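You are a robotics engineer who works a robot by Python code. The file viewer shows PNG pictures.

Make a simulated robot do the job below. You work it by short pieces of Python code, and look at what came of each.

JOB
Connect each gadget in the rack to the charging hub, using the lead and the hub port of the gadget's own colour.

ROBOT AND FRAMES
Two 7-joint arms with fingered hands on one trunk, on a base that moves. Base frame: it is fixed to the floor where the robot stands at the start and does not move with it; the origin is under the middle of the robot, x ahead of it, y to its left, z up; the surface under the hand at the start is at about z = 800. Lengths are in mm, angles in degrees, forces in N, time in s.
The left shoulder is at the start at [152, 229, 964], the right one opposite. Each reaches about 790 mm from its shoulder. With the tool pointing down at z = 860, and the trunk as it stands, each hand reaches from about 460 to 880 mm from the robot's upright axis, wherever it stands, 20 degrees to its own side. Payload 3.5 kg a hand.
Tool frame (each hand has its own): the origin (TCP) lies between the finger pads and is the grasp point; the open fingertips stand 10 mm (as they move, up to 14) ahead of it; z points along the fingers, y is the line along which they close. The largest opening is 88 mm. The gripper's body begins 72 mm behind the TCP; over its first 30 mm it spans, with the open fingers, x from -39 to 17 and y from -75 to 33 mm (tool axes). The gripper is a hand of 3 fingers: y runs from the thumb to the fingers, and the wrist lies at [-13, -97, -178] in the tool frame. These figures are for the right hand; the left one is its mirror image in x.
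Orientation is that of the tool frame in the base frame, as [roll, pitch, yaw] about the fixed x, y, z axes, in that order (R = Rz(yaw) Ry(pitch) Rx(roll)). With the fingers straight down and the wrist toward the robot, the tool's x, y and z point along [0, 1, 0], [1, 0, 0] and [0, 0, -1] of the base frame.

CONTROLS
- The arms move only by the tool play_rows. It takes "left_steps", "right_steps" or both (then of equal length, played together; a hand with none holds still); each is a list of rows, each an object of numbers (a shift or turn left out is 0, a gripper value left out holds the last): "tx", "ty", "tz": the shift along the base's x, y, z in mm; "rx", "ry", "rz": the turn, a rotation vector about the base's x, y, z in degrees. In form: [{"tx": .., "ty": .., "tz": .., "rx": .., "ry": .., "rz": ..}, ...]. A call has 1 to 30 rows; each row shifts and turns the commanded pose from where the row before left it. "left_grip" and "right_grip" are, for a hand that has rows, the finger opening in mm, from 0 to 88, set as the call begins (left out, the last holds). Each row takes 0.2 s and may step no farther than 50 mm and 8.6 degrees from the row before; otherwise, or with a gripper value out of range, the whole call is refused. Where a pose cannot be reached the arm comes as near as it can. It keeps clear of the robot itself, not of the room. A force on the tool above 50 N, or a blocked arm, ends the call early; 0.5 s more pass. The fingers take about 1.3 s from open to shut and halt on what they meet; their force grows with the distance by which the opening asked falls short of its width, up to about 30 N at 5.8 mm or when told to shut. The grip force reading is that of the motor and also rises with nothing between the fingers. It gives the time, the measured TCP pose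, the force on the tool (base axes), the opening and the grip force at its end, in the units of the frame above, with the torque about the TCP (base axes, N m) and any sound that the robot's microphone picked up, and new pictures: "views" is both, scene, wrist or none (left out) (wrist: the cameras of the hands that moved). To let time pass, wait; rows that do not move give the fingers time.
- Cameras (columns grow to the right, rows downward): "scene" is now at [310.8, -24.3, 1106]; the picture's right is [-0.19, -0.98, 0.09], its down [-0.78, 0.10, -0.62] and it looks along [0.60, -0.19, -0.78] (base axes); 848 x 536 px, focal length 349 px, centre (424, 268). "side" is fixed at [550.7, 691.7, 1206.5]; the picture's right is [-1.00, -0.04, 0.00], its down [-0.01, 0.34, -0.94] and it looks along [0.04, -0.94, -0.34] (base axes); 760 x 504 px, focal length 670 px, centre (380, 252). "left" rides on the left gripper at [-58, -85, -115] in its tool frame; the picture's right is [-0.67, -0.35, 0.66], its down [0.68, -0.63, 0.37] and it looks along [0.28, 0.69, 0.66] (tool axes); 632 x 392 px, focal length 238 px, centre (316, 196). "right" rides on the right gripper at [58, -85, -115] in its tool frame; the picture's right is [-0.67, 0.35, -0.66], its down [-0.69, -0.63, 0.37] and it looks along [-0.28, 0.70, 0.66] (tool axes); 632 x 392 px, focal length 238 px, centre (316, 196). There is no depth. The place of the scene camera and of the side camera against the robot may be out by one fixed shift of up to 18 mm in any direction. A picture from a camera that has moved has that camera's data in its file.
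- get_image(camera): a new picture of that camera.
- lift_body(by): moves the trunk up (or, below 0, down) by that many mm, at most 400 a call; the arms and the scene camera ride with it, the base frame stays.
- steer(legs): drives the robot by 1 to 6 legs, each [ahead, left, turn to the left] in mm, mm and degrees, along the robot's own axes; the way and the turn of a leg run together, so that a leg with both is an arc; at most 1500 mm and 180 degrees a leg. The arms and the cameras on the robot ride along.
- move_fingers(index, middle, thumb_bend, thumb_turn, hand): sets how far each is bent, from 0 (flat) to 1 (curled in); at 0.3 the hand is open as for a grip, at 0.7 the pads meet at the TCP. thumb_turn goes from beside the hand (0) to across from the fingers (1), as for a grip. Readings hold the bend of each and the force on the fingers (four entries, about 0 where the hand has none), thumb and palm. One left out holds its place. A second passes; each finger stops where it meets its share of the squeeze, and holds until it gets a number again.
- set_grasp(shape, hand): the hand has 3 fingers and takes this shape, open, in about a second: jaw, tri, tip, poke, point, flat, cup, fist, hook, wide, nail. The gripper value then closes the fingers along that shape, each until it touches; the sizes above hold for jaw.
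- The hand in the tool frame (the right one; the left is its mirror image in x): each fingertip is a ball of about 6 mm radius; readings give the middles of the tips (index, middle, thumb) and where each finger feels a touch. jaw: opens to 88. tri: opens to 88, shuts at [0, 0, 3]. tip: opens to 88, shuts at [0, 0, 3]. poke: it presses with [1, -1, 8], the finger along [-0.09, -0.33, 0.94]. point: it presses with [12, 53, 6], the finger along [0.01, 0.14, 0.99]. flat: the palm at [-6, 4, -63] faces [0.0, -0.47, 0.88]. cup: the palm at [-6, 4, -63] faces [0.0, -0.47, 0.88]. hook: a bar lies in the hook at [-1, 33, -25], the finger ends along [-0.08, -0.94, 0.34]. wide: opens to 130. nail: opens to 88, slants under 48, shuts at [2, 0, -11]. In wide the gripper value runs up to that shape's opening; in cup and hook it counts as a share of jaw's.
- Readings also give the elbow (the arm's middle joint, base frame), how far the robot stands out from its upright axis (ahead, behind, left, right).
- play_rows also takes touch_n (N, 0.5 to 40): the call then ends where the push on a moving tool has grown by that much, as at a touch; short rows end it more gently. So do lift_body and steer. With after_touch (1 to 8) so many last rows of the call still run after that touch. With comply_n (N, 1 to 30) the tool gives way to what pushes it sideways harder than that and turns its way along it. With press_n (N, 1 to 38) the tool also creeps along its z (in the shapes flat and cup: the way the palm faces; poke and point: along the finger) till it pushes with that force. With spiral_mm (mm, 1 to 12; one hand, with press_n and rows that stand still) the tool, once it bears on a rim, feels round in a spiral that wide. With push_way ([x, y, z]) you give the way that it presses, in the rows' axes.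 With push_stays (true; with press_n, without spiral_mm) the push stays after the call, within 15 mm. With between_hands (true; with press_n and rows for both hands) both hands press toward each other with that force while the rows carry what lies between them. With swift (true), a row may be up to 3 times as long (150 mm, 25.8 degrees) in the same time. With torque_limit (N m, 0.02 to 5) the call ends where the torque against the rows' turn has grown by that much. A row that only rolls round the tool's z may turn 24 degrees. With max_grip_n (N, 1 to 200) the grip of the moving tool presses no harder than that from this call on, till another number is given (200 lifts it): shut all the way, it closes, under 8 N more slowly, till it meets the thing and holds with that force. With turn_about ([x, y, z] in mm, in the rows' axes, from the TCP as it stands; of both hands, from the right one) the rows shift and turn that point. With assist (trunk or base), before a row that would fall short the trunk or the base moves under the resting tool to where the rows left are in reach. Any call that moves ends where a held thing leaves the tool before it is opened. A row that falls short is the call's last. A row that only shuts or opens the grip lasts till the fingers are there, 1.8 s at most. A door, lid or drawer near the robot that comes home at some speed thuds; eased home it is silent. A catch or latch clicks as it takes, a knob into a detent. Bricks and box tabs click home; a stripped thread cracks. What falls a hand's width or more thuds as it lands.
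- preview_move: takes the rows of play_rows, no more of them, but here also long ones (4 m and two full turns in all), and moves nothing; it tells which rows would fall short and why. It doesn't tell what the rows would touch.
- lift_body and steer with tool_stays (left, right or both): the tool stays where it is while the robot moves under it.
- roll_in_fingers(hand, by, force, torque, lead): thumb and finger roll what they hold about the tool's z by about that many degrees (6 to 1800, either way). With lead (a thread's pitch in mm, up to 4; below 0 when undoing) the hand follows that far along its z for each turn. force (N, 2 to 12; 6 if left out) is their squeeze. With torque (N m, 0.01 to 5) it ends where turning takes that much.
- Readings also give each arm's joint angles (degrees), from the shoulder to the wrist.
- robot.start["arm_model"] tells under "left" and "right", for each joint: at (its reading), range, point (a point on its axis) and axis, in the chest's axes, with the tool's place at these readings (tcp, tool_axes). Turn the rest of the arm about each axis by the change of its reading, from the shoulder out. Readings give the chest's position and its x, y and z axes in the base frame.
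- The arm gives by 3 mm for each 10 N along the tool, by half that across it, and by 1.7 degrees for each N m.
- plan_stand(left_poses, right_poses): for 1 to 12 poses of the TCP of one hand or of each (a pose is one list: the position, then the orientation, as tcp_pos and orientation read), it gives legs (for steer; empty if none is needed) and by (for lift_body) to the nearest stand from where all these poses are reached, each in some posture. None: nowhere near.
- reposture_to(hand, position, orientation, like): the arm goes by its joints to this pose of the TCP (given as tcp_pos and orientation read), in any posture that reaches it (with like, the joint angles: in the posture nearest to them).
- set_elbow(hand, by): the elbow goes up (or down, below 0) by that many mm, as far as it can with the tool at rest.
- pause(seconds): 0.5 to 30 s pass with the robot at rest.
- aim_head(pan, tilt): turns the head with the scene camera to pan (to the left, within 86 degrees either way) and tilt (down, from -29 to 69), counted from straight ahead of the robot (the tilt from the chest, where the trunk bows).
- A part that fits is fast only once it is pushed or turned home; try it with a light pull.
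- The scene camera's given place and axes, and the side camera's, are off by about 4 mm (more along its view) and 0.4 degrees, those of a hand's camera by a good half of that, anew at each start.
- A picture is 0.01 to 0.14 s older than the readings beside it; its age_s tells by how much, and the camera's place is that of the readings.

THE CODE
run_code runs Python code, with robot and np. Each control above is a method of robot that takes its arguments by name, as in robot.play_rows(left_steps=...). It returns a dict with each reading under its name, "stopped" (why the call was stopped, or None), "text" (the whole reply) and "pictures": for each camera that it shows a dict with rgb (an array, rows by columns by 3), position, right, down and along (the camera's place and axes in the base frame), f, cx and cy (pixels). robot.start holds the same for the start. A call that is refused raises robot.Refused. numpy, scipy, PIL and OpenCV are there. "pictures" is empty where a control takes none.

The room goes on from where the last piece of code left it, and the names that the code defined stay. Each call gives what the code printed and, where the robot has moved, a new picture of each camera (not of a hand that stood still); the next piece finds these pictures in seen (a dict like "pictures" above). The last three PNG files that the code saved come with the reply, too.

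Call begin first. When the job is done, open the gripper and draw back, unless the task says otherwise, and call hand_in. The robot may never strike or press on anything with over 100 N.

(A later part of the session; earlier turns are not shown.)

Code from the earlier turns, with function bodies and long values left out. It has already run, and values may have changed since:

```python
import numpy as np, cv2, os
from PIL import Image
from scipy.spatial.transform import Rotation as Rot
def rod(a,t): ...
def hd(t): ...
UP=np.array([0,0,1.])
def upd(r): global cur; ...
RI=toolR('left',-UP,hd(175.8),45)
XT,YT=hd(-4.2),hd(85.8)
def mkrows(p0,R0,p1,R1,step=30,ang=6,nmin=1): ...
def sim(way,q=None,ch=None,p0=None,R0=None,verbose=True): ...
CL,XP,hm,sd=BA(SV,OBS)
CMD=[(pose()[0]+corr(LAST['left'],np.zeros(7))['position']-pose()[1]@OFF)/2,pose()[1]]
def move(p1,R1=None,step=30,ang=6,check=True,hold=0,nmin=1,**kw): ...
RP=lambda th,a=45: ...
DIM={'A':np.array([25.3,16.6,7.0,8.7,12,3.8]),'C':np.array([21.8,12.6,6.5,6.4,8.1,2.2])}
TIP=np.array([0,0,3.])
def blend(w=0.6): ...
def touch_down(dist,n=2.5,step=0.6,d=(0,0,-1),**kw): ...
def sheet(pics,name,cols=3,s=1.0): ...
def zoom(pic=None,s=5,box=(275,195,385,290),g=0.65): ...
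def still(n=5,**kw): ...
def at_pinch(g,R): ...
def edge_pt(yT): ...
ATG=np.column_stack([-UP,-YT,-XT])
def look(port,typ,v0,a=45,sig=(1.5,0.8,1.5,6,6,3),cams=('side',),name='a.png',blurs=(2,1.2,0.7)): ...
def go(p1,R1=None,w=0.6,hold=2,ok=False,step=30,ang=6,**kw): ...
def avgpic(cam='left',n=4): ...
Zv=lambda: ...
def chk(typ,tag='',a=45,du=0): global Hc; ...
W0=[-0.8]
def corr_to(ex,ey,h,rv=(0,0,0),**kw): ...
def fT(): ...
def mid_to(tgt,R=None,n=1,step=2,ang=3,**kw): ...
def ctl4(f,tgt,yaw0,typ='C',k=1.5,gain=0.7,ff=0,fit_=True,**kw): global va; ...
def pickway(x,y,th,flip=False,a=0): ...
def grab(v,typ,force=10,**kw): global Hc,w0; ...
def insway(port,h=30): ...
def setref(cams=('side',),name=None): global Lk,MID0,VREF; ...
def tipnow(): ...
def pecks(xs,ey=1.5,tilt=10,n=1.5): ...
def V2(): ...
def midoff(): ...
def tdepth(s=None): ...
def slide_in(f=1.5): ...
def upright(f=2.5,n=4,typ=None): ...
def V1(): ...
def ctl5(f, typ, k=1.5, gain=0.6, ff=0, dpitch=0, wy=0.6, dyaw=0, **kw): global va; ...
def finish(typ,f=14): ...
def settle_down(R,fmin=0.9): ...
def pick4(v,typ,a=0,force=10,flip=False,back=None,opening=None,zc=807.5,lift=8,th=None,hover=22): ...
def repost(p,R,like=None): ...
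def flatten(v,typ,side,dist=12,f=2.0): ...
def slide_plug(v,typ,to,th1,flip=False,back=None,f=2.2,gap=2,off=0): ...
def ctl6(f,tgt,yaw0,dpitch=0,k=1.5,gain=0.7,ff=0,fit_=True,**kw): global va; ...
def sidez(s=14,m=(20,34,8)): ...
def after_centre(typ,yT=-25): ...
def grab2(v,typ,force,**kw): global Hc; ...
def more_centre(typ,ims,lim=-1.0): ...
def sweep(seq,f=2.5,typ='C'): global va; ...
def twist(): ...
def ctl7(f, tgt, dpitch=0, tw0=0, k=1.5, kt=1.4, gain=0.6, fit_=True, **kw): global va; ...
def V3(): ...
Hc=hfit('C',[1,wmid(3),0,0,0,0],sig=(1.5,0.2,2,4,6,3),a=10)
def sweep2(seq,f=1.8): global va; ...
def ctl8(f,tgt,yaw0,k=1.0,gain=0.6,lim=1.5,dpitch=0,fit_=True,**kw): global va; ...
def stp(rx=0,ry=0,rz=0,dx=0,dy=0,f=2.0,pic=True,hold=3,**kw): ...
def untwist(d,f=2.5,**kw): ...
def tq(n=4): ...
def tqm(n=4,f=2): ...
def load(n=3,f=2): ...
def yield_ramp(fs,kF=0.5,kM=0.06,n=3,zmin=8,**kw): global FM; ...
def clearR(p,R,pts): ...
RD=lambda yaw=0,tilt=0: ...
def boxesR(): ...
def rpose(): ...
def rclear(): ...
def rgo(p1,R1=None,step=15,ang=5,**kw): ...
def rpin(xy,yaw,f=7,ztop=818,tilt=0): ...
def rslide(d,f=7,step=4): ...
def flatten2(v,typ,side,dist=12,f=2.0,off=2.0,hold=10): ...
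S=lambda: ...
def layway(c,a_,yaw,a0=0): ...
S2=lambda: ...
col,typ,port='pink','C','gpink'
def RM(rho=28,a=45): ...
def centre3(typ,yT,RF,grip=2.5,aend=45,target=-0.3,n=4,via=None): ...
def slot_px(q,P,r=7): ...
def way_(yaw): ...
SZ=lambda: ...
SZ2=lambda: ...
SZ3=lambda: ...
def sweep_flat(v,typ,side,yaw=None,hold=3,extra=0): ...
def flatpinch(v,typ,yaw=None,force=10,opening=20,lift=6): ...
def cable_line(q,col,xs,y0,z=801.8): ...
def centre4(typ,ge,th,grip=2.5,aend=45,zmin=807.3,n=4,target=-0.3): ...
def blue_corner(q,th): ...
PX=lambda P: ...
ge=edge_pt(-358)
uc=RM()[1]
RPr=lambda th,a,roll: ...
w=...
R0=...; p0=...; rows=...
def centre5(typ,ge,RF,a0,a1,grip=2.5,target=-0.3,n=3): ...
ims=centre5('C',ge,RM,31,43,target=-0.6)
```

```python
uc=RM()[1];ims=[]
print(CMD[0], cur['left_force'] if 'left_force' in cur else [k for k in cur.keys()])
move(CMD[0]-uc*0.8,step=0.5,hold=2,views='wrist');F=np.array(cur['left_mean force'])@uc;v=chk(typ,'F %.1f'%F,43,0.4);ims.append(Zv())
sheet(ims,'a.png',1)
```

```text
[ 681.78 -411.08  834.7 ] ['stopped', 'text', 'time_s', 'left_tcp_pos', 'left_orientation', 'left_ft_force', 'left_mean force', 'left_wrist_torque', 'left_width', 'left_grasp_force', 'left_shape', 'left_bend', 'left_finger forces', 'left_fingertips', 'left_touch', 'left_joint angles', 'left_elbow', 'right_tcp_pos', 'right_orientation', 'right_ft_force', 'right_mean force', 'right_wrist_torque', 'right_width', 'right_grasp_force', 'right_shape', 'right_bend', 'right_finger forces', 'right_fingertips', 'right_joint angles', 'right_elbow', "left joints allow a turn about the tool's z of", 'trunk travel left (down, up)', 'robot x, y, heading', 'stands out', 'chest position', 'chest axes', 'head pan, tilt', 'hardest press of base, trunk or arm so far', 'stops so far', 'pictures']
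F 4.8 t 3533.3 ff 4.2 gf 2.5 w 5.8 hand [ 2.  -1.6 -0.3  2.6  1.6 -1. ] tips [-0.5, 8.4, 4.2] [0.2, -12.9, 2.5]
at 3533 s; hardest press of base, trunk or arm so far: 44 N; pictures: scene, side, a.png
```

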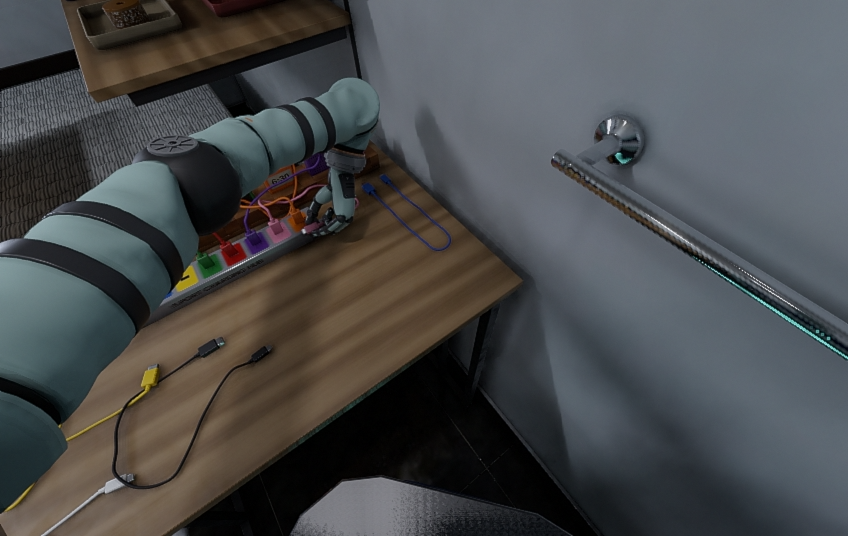

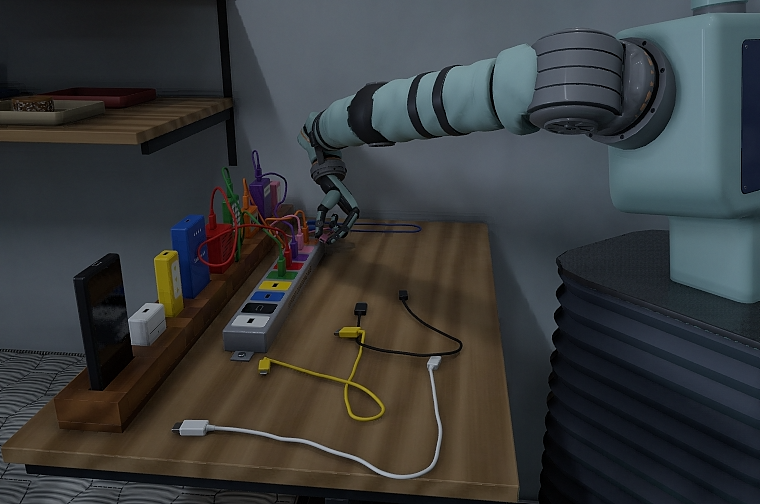

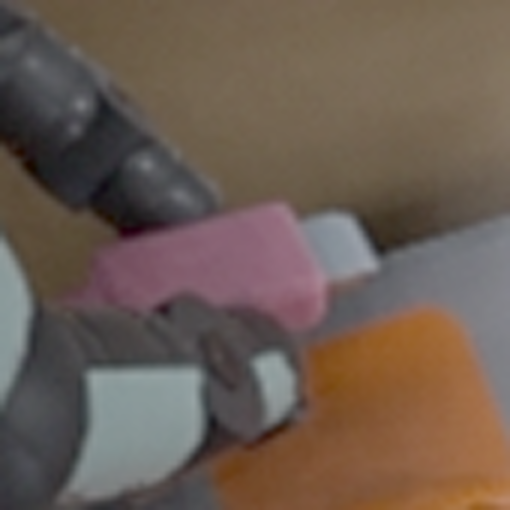

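```python
print(RI, Rot.from_matrix(RI).as_euler('xyz',degrees=True), TIP, cur['left_joint angles'], XP['gpink'])
print(ATG)
```

```text
[[ 0.71 -0.07  0.71]
 [-0.05 -1.   -0.05]
 [ 0.71  0.   -0.71]] [180.  -45.   -4.2] [0. 0. 3.] [82.9, 33.4, -78.8, 35.8, 151.5, -146.0, -30.8] [ 806.7 -581.6  890.8]
[[-0.   -0.07 -1.  ]
 [-0.   -1.    0.07]
 [-1.   -0.   -0.  ]]
at 3533 s; hardest press of base, trunk or arm so far: 44 N; pictures: none, as the robot has not moved
```

```python
g0=CMD[0]+CMD[1]@TIP;print(g0)
g1=g0+uc*14
wayP=[at_pinch(g1,CMD[1]),at_pinch(g1+[-15,-15,25],RM(20,10)[0]),at_pinch([670,-470,905],RP(130,-12)),at_pinch([700,-545,935],RP(160,-30)),at_pinch([760,-575,945],RI),at_pinch(XP['gpink']+[-3,0,48],RI)]
sim(wayP)
p0,R0=CMD;rows=[]
for p1,R1 in wayP:
    rows.append(dict(zip(('tx','ty','tz','rx','ry','rz'),map(float,np.r_[p1-p0,np.degrees(Rot.from_matrix(R1@R0.T).as_rotvec())]))));p0,R0=p1,R1
print(robot.preview_move(left_steps=rows)['text'])
print(XP['hpink'],XP['gpurple'],XP['horange'])
```

```text
[ 683.33 -409.14  832.06]
   [ 675.6  -410.63  846.36] q [  84.   34.  -80.   38.  155. -147.  -28.] err 0.0 elb [ 584. -287. 1070.] (22.5, 'hub', 'h10')
   [ 660.73 -424.11  872.2 ] q [  73.   53.  -56.   74.  139. -126.  -47.] err 0.1 elb [ 638. -187. 1069.] (22.5, 'hub', 'h10')
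   [ 669.6  -469.52  907.93] q [ 57.  61. -34.  83. 126. -87. -42.] err 0.1 elb [ 646. -116. 1043.] (22.5, 'hub', 'h10')
   [ 698.59 -544.49  937.6 ] q [ 62.  57. -39.  92.  79. -68.  -7.] err 0.1 elb [ 643. -145. 1046.] (22.5, 'hub', 'h10')
   [ 757.88 -574.84  947.12] q [ 66.  49. -43.  83.  51. -70.   9.] err 0.1 elb [ 631. -186. 1039.] (22.5, 'hub', 'h10')
   [ 801.58 -581.44  940.92] q [ 69.  48. -43.  71.  53. -61.  -1.] err 0.1 elb [ 629. -198. 1045.] (22.5, 'hub', 'h10')
every row is in reach
left fingertips at the last pose, as now bent (base frame): [[803.0, -591.0, 937.0], [775.0, -576.0, 977.0], [805.0, -569.0, 938.0]]
[ 717.7  -361.73  830.75] [ 812.48 -508.95  910.6 ] [ 714.78 -401.68  830.75]
at 3533 s; hardest press of base, trunk or arm so far: 44 N; pictures: scene, side
```

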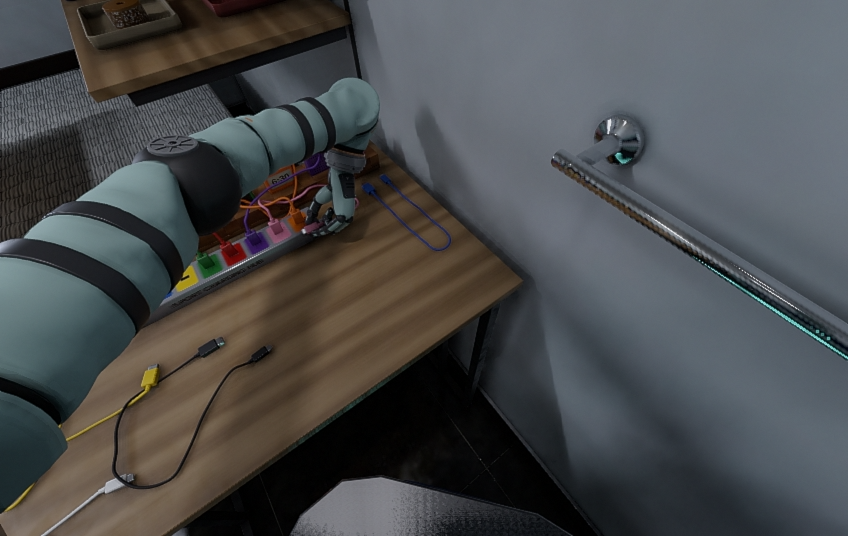

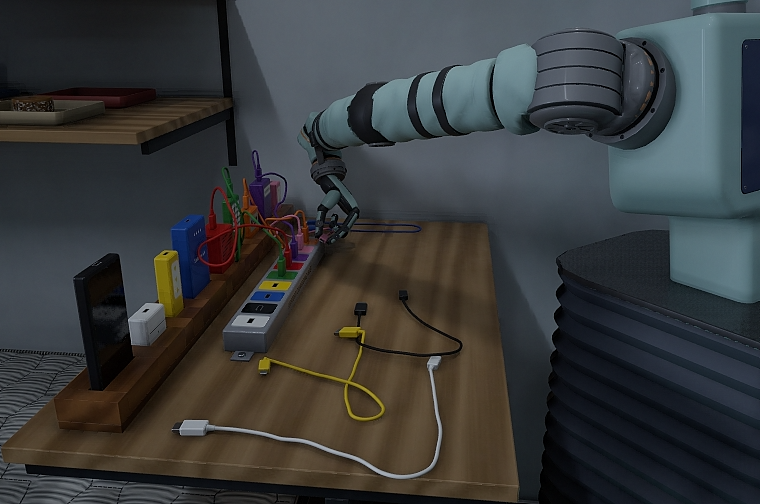

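```python
ims=[]
still(6,left_grip=0,max_grip_n=10.5)
move(*wayP[0],step=3,hold=1,views='wrist');chk(typ,'up',43);ims.append(Zv())
move(*wayP[1],step=12,ang=6,hold=0,views='wrist');chk(typ,'w1',43);ims.append(Zv())
move(*wayP[2],step=14,ang=6,hold=1,views='wrist');chk(typ,'w2',43);ims.append(Zv())
sheet(ims,'a.png',3)
```

```text
up t 3536.2 ff 10.6 gf 10.6 w 5.9 hand [ 2.6 -1.4  0.3  7.4 -1.7 -0.1] tips [-2.2, 9.2, 4.0] [-2.2, -10.6, 2.3]
w1 t 3537.7 ff 10.5 gf 10.2 w 5.9 hand [ 1.7 -1.4  1.   1.5 -0.3  0.5] tips [-2.2, 9.2, 4.0] [-2.0, -11.0, 2.0]
w2 t 3540.1 ff 11.2 gf 11.2 w 6.5 hand [ 1.9 -1.4 -1.5 -3.8  4.8  6.6] tips [-0.9, 8.3, 2.9] [-0.1, -12.0, 2.7]
at 3540 s; hardest press of base, trunk or arm so far: 44 N; pictures: scene, left, side, a.png
```

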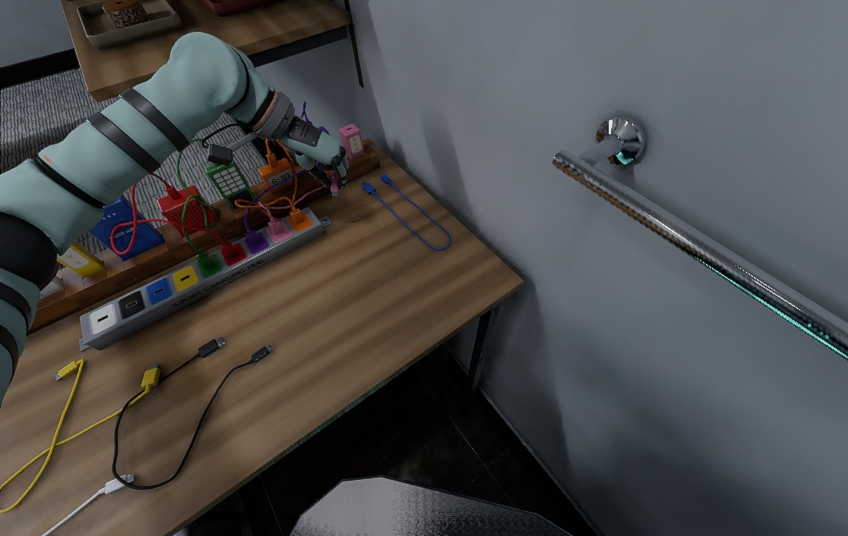

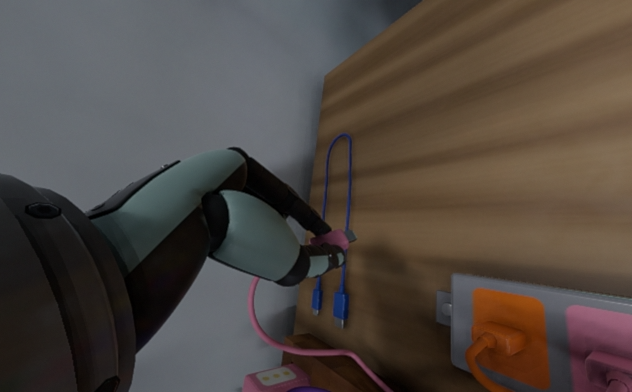

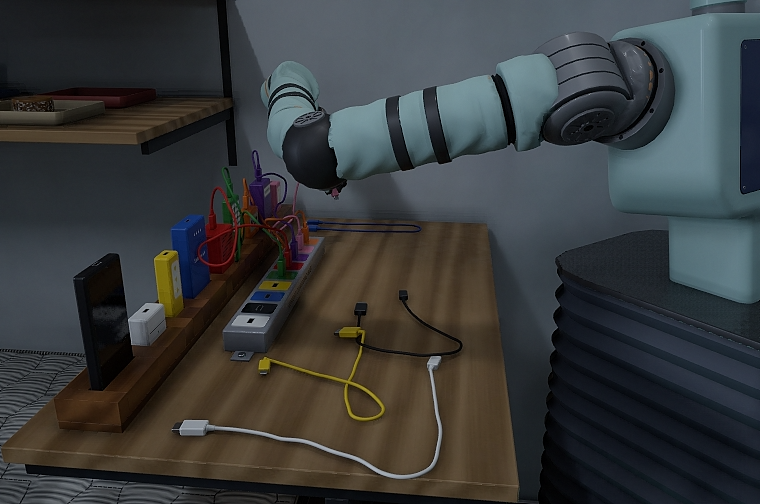

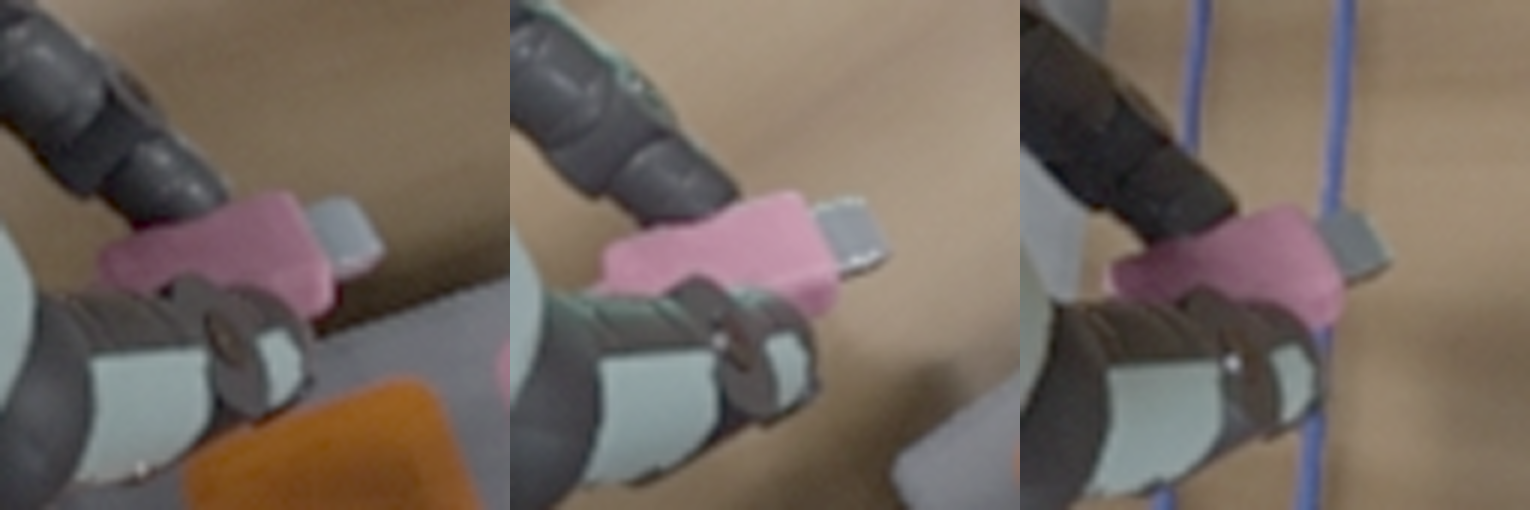

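```python
ims=[]
move(*at_pinch([695,-530,935],RP(160,-30)),step=16,ang=6,hold=0,views='wrist');chk(typ,'w3',43);ims.append(Zv())
move(*at_pinch([745,-572,950],RI),step=16,ang=6,hold=2,views='wrist');blend(0.6);chk(typ,'w4',43);ims.append(Zv())
sheet(ims,'a.png',3);print(cur['left_joint angles'],cur['left_elbow'])
```

```text
w3 t 3541.8 ff 11.2 gf 10.2 w 7.0 hand [ 1.1 -1.2 -1.7 -3.7  1.4  3.8] tips [-0.9, 8.3, 2.9] [-0.1, -12.0, 2.7]
w4 t 3543.4 ff 10.2 gf 11.1 w 6.0 hand [ 0.9 -1.2 -1.4  2.1  7.4 -3.2] tips [-3.5, 7.9, 4.4] [3.2, -11.8, 1.8]
[64.9, 50.1, -41.3, 88.8, 51.3, -74.6, 12.1] [632.2, -183.0, 1033.3]
at 3543 s; hardest press of base, trunk or arm so far: 44 N; pictures: scene, left, side, a.png
```

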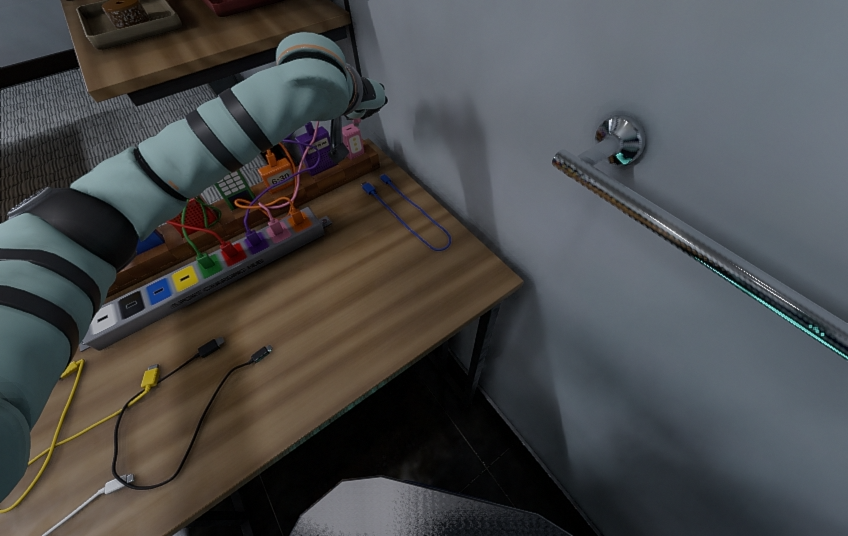

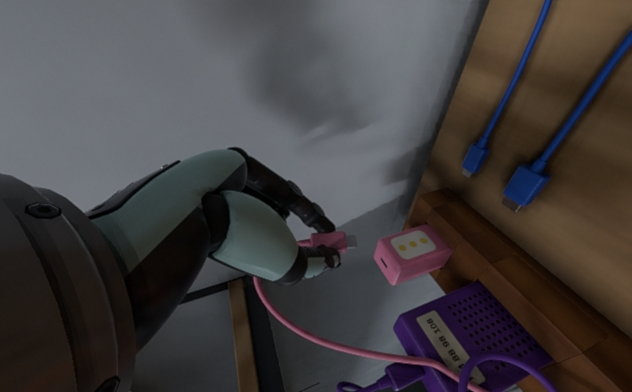

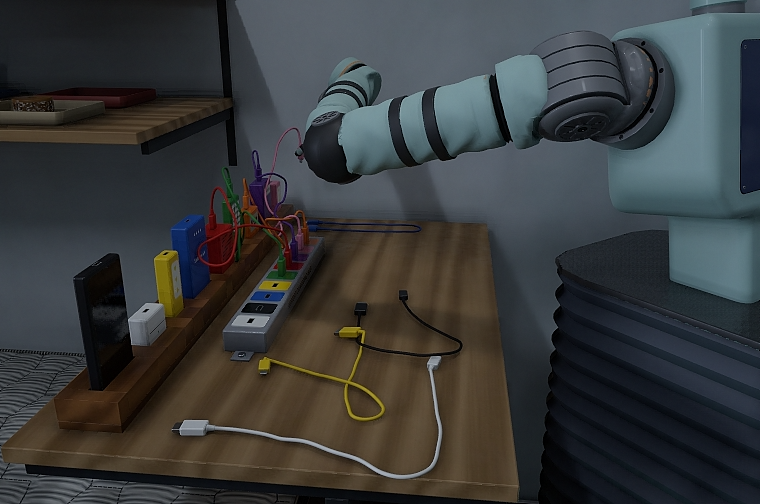

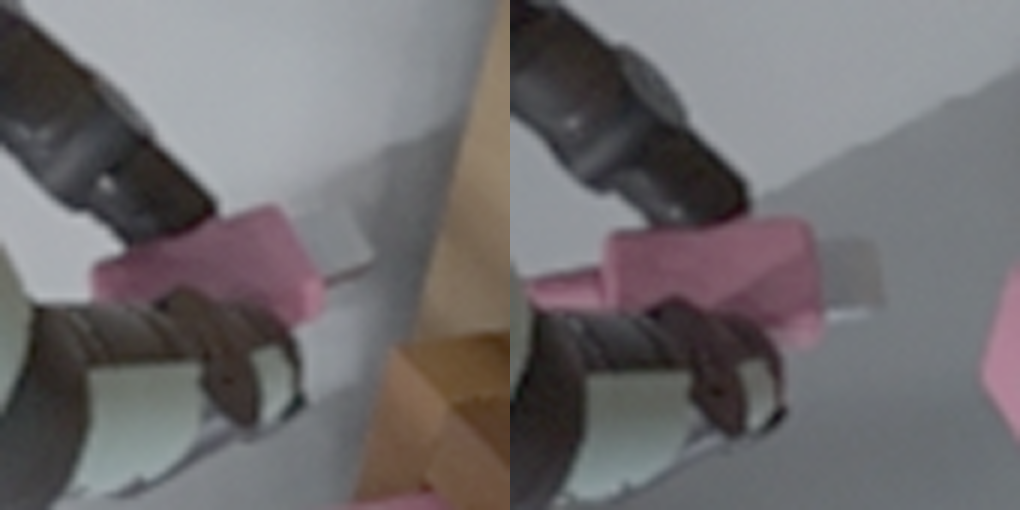

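```python
go(*at_pinch(XP['gpink']+[-6,0,44],RI),step=14);chk(typ,'hover',45)
Lk=look(port,typ,Hc['v'],sig=(1.5,0.3,1.5,5,8,4),cams=())
```

```text
hover t 3545.1 ff 10.9 gf 10.7 w 6.0 hand [ 0.2 -1.2 -0.4  0.5 13.6  5.7] tips [-3.5, 7.9, 4.4] [-2.6, -12.8, 2.8]
cam fix [0.3  0.2  0.22] 1 rms 0.0
hand [-0.01 -1.05 -0.4  -2.88 13.28 13.53] shift [0. 0. 0.] | tip-port (x,y,z) [-0.61, -3.13, 27.25] tilt [-14.51 -12.37   2.71] tool-cmd [0.3  0.03 0.07]
at 3545 s; hardest press of base, trunk or arm so far: 44 N; pictures: scene, left, side, a.png
```

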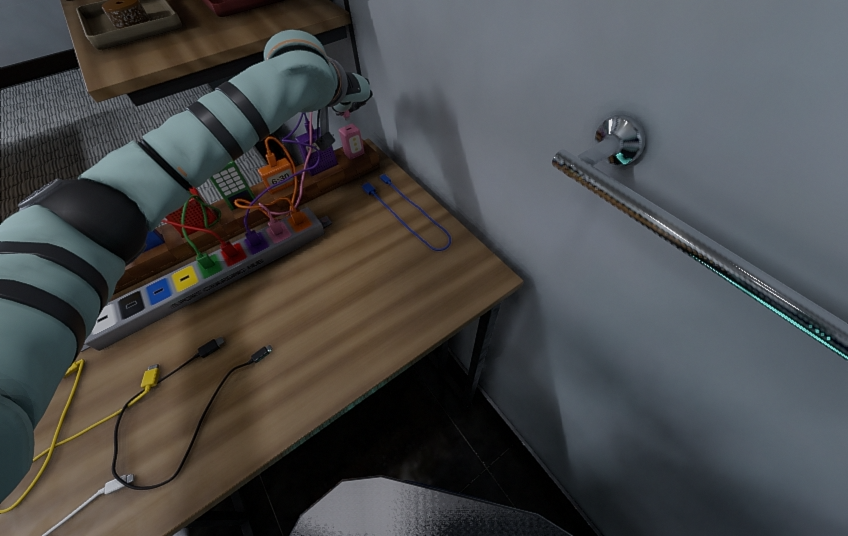

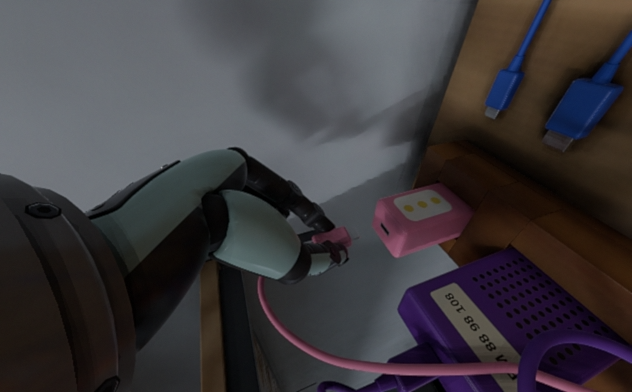

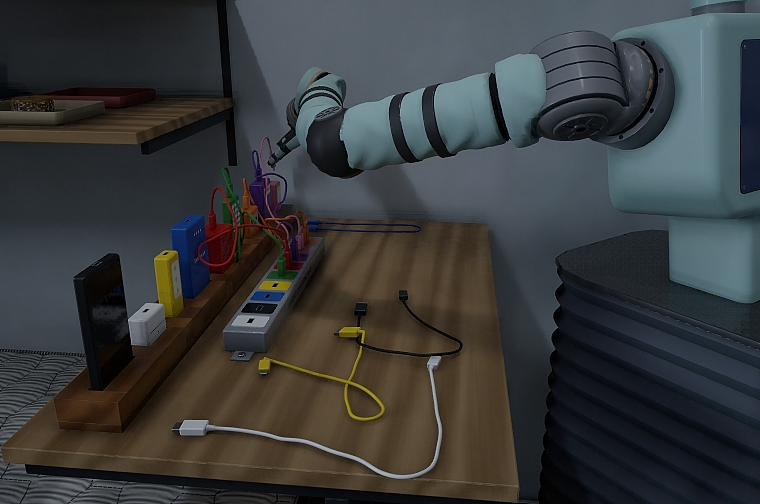

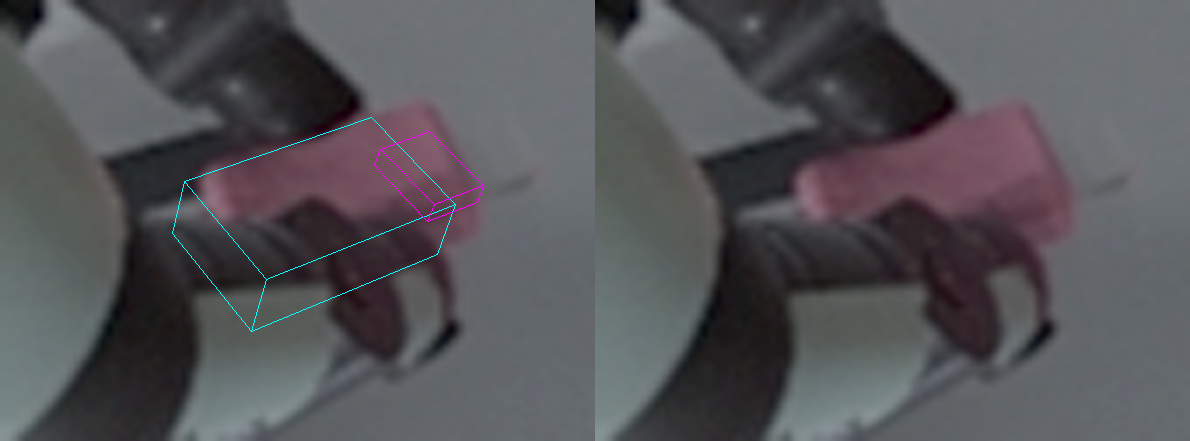

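```python
Lk=look(port,typ,np.array([1.5,-1.3,-0.5,0,0,0]),sig=(1.5,0.3,1.5,5,8,4),cams=('side',))
print(cur['left_fingertips'],cur['left_touch'])
```

```text
cam fix [0.3  0.2  0.22] 1 rms 0.0
hand [ 1.48 -1.16  0.16 -8.21  1.87  5.85] shift [-0.39  0.14 -0.62] | tip-port (x,y,z) [-4.5, -0.81, 24.91] tilt [-6.   -1.57  8.05] tool-cmd [0.3  0.03 0.07]
[[-3.5, 7.9, 4.4], [7.2, -2.1, -49.4], [-2.6, -12.8, 2.8]] [[-4.0, 5.0, 3.8], None, [-3.7, -8.2, 3.5]]
at 3545 s; hardest press of base, trunk or arm so far: 44 N; pictures: a.png
```

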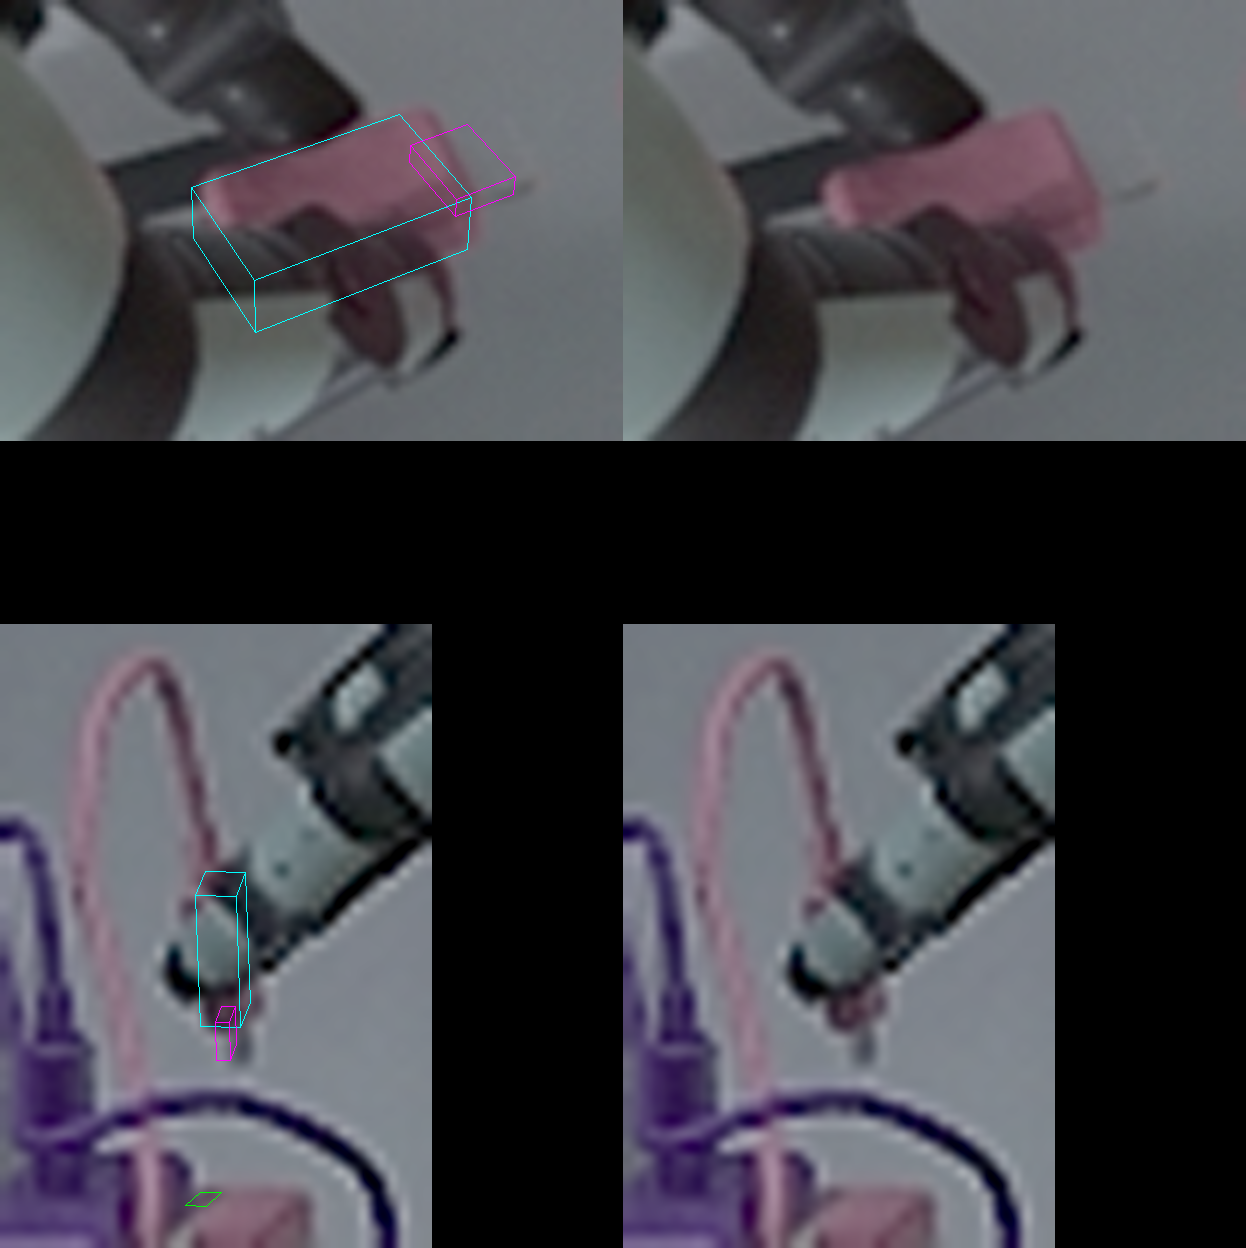

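```python
for v0 in ([2.5,-1.3,1,-4,-10,3],[3,-1.3,0,0,-6,5],[2,-1.3,2,0,-12,0]):
    Lk=look(port,typ,np.array(v0,float),sig=(1.5,0.4,1.5,5,8,4),cams=('side',))
```

```text
cam fix [0.3  0.2  0.22] 1 rms 0.0
hand [  2.16  -1.1    0.42 -11.71  -0.92   4.83] shift [-0.21  0.06 -0.45] | tip-port (x,y,z) [-5.58, -0.62, 24.2] tilt [-4.78  1.14 11.56] tool-cmd [0.3  0.03 0.07]
cam fix [0.38 0.25 0.27] 1 rms 0.0
hand [ 2.38 -1.06  0.17 -7.67  1.63  6.28] shift [-0.48 -0.01 -0.41] | tip-port (x,y,z) [-4.51, -0.99, 24.08] tilt [-6.41 -1.3   7.51] tool-cmd [0.38 0.08 0.13]
cam fix [0.3  0.2  0.22] 1 rms 0.0
hand [ 2.12 -1.26  0.53 -9.31 -2.53  2.59] shift [-0.18 -0.   -0.41] | tip-port (x,y,z) [-6.25, 0.17, 24.21] tilt [-2.42  2.58  9.16] tool-cmd [0.3  0.03 0.07]
at 3545 s; hardest press of base, trunk or arm so far: 44 N; pictures: a.png
```

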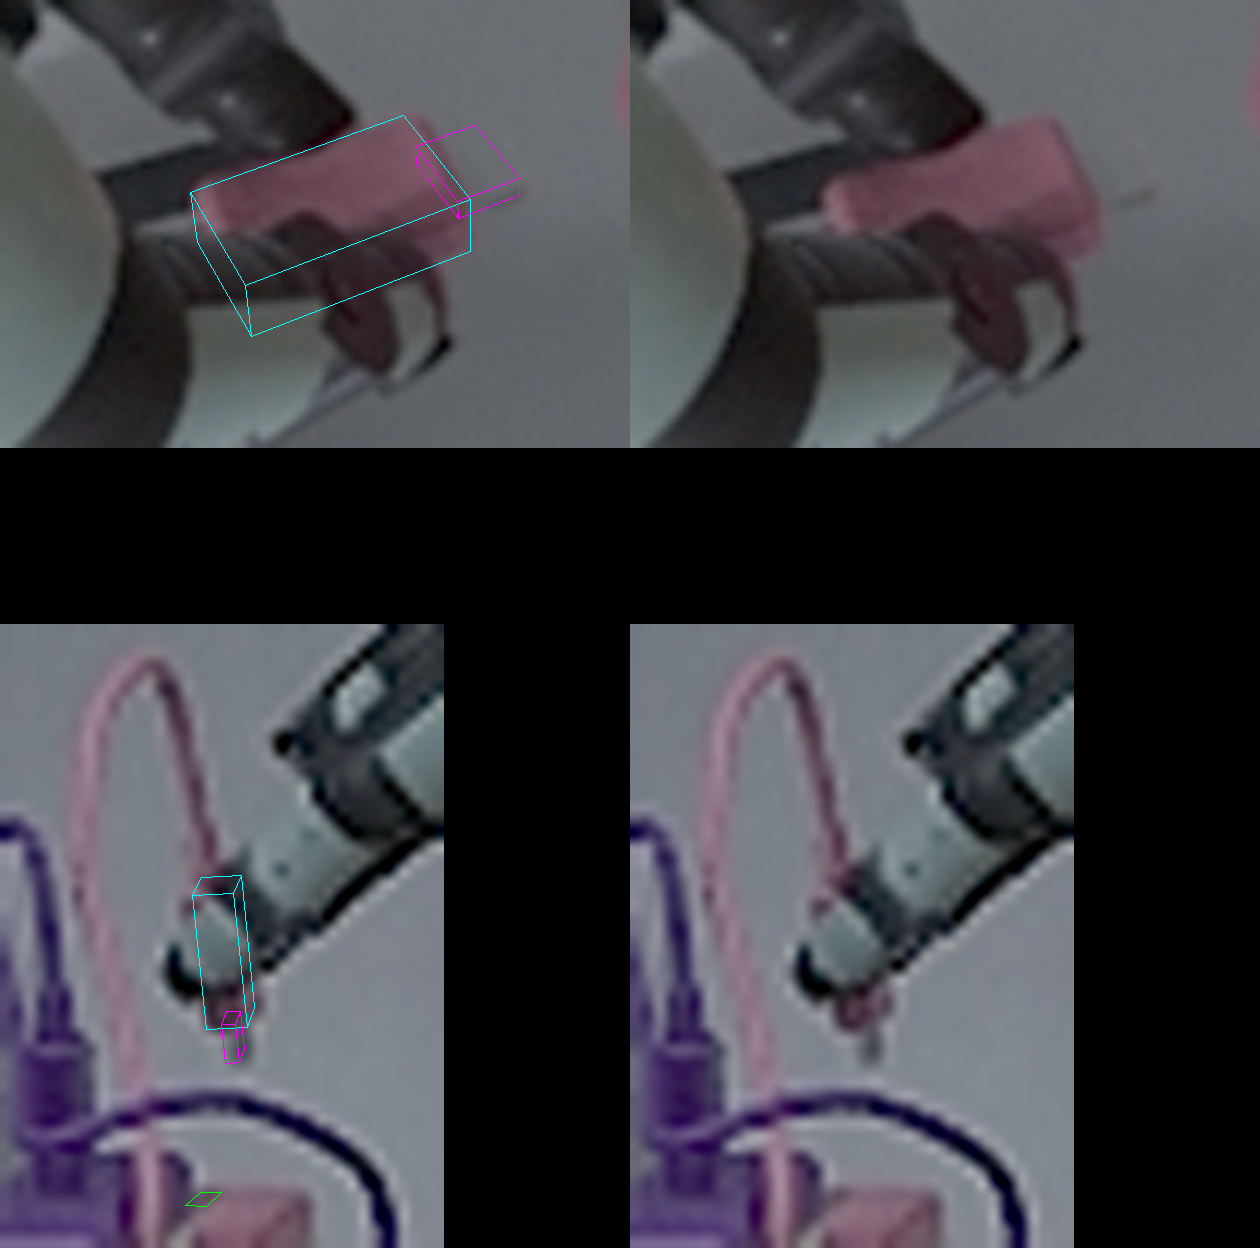

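```python
corr_to(0.8,0,8,rv=-UP*5-YT*3)
Lk=look(port,typ,np.array([2.5,-1.2,0.5,-6,-4,3]),sig=(1.5,0.4,1.5,5,8,4),cams=('side',))
print(cur['left_fingertips'],cur['left_touch'],fT())
```

```text
cam fix [0.32 0.24 0.17] 1 rms 0.0
hand [  2.44  -0.93   0.54 -13.55  -3.86   0.35] shift [ 0.03 -0.07  0.08] | tip-port (x,y,z) [0.14, 0.57, 7.08] tilt [-0.59  1.01  8.62] tool-cmd [ 0.16  0.34 -0.5 ]
[[-3.5, 7.9, 4.4], [7.2, -2.1, -49.4], [-2.9, -12.6, 3.2]] [[-4.1, 4.6, 3.8], None, [-2.7, -7.8, 3.5]] [-0.05 -0.15  0.04]
at 3547 s; hardest press of base, trunk or arm so far: 44 N; pictures: scene, left, side, a.png
```

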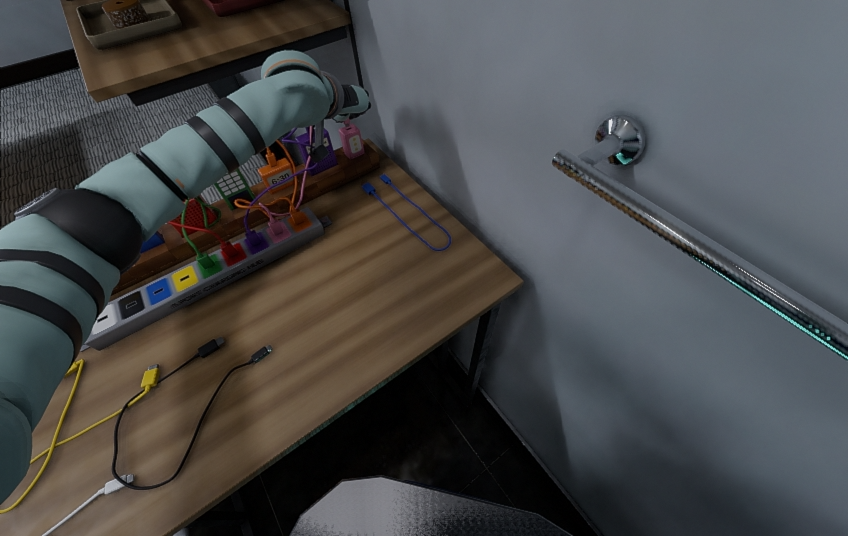

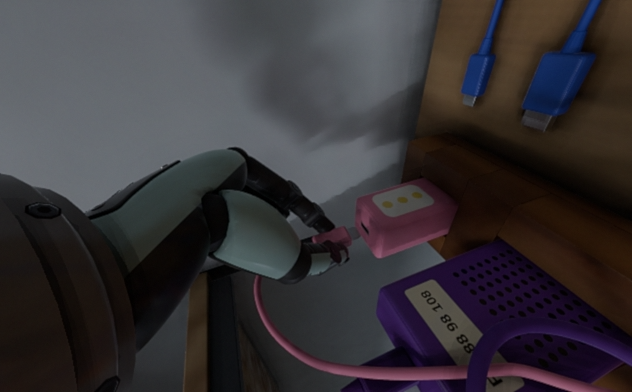

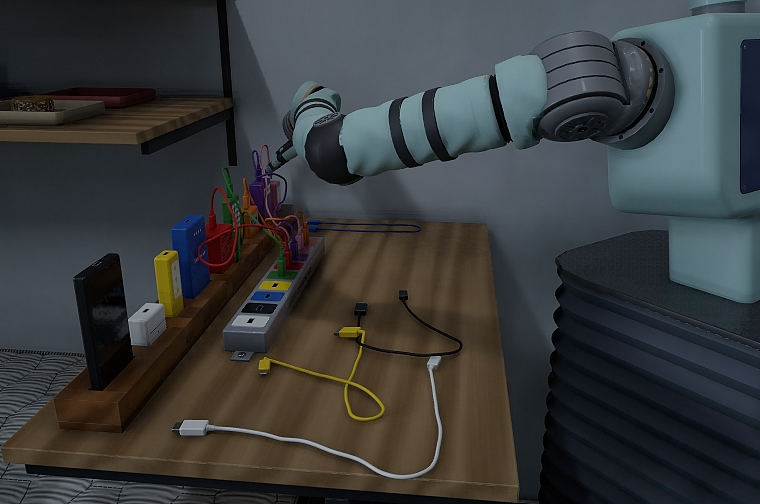

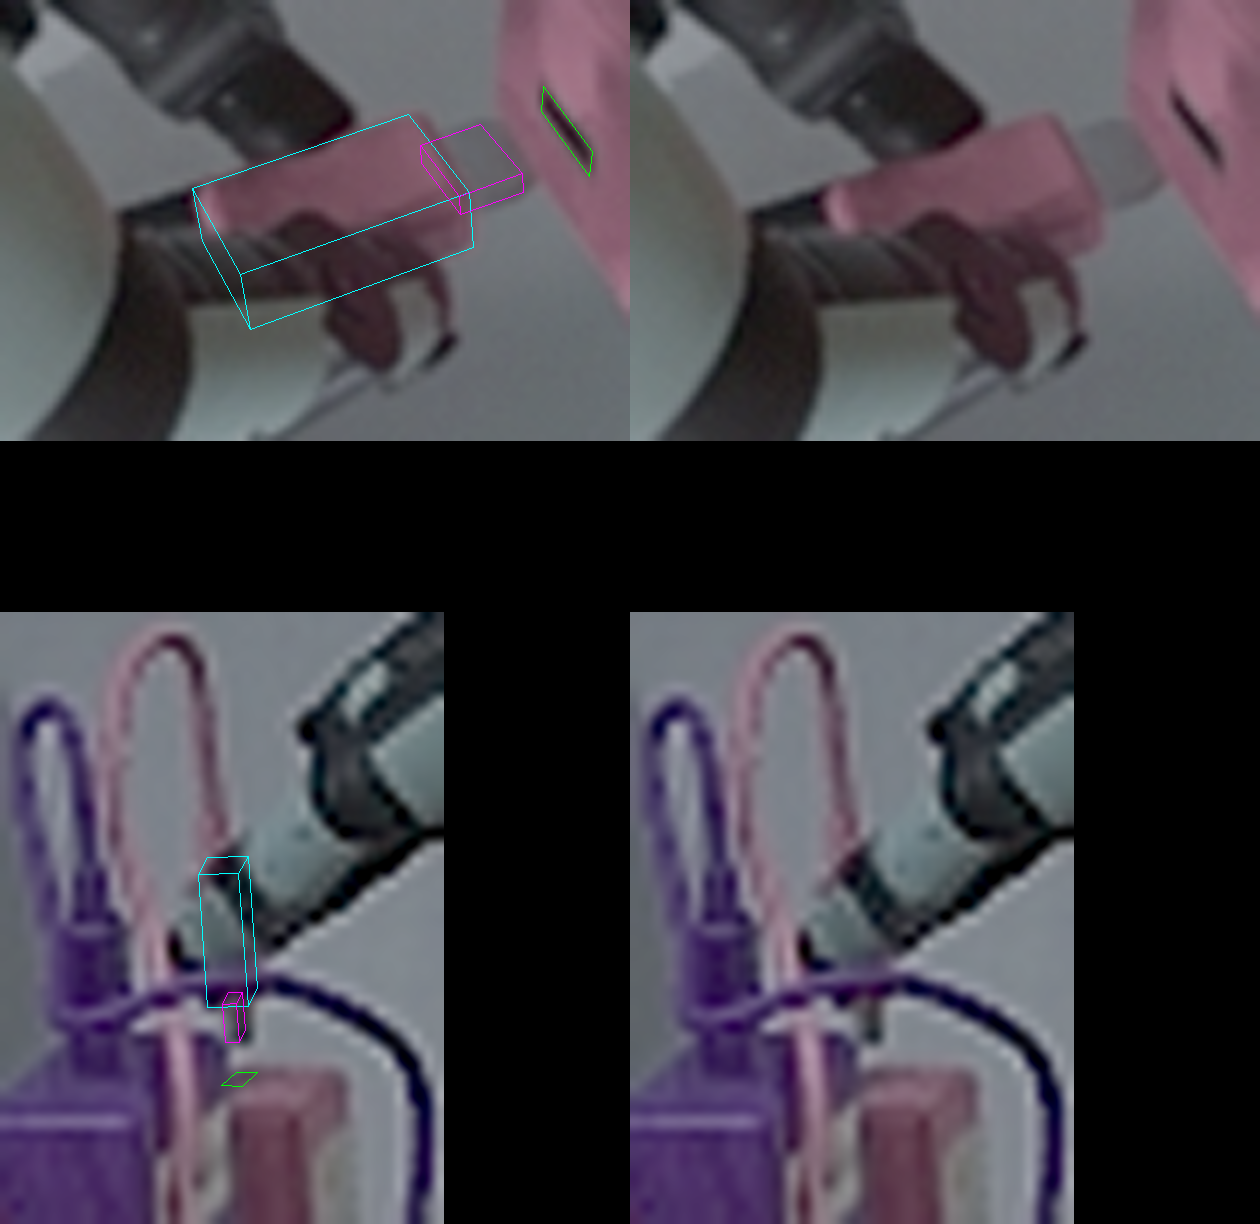

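```python
for v0 in ([3.5,-1.5,2,-3,-5,3],[3.0,-1.5,2.5,0,-8,0],[3.5,-1.5,2,-6,0,0]):
    Lk=look(port,typ,np.array(v0,float),sig=(1.5,0.4,1.5,5,8,4),cams=('side',),blurs=(1.2,0.8,0.7))
```

```text
cam fix [0.32 0.24 0.17] 1 rms 0.0
hand [  2.61  -1.37   1.15 -12.    -4.02   0.61] shift [-0.07 -0.1   0.27] | tip-port (x,y,z) [-0.47, 0.99, 6.89] tilt [-0.79  1.19  7.07] tool-cmd [ 0.16  0.34 -0.5 ]
cam fix [0.32 0.24 0.17] 1 rms 0.0
hand [  2.54  -1.42   1.28 -11.71  -4.39  -0.22] shift [-0.   -0.14  0.22] | tip-port (x,y,z) [-0.71, 1.31, 6.95] tilt [0.09 1.46 6.8 ] tool-cmd [ 0.16  0.34 -0.5 ]
cam fix [0.32 0.24 0.17] 1 rms 0.0
hand [  2.51  -1.39   1.41 -15.3   -4.27  -0.83] shift [-0.04 -0.1   0.27] | tip-port (x,y,z) [-0.82, 1.43, 6.97] tilt [ 0.59  1.3  10.4 ] tool-cmd [ 0.16  0.34 -0.5 ]
at 3547 s; hardest press of base, trunk or arm so far: 44 N; pictures: a.png
```

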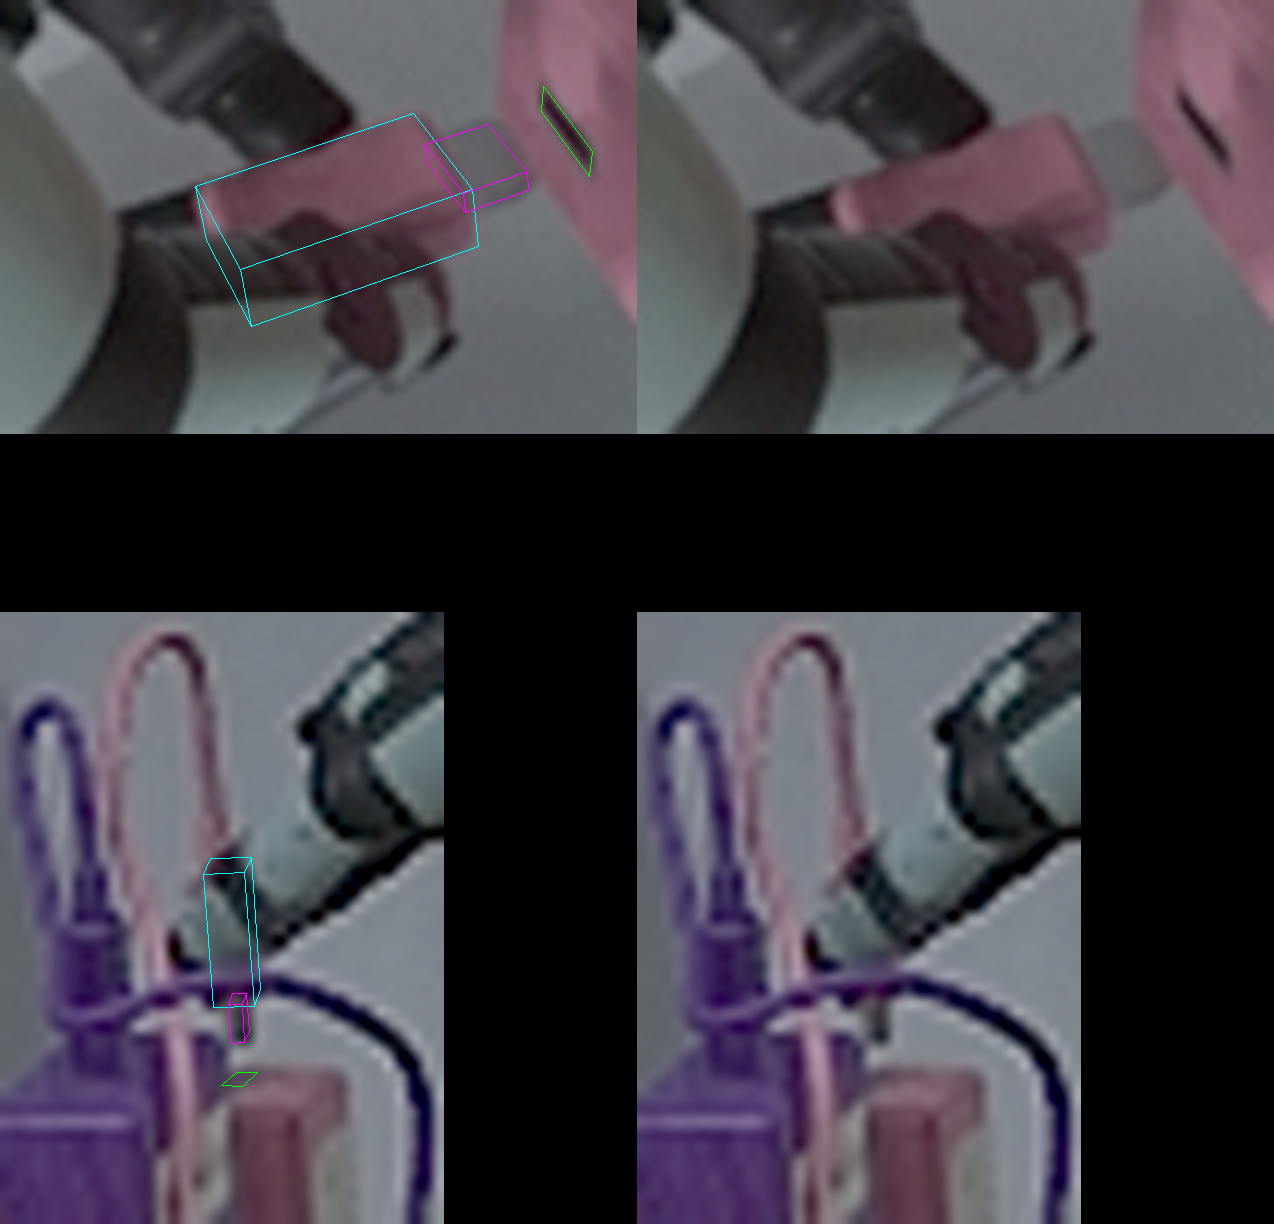

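```python
corr_to(0,0.5,6,rv=-UP*6)
Lk=look(port,typ,np.array([2.7,-1.4,1.3,-9,-4,0]),sig=(1.2,0.4,1.2,5,6,3),cams=('side',),blurs=(1.2,0.8,0.7))
VREF=Lk['v'].copy();W0[0]=VREF[1]
print(cur['left_fingertips'],cur['left_touch'],fT())
```

```text
cam fix [ 0.36 -0.25  1.17] 1 rms 0.01
hand [  3.15  -1.25   0.92 -14.93  -6.3   -0.07] shift [0.33 0.04 0.16] | tip-port (x,y,z) [0.66, -0.48, 6.45] tilt [0.42 3.43 3.9 ] tool-cmd [ 0.93 -0.34  0.54]
[[-3.5, 7.9, 4.4], [7.2, -2.1, -49.4], [-2.9, -12.6, 3.2]] [[-3.9, 4.7, 3.7], None, [-3.2, -7.5, 3.0]] [-0.3   0.06 -0.19]
at 3548 s; hardest press of base, trunk or arm so far: 44 N; pictures: scene, left, side, a.png
```

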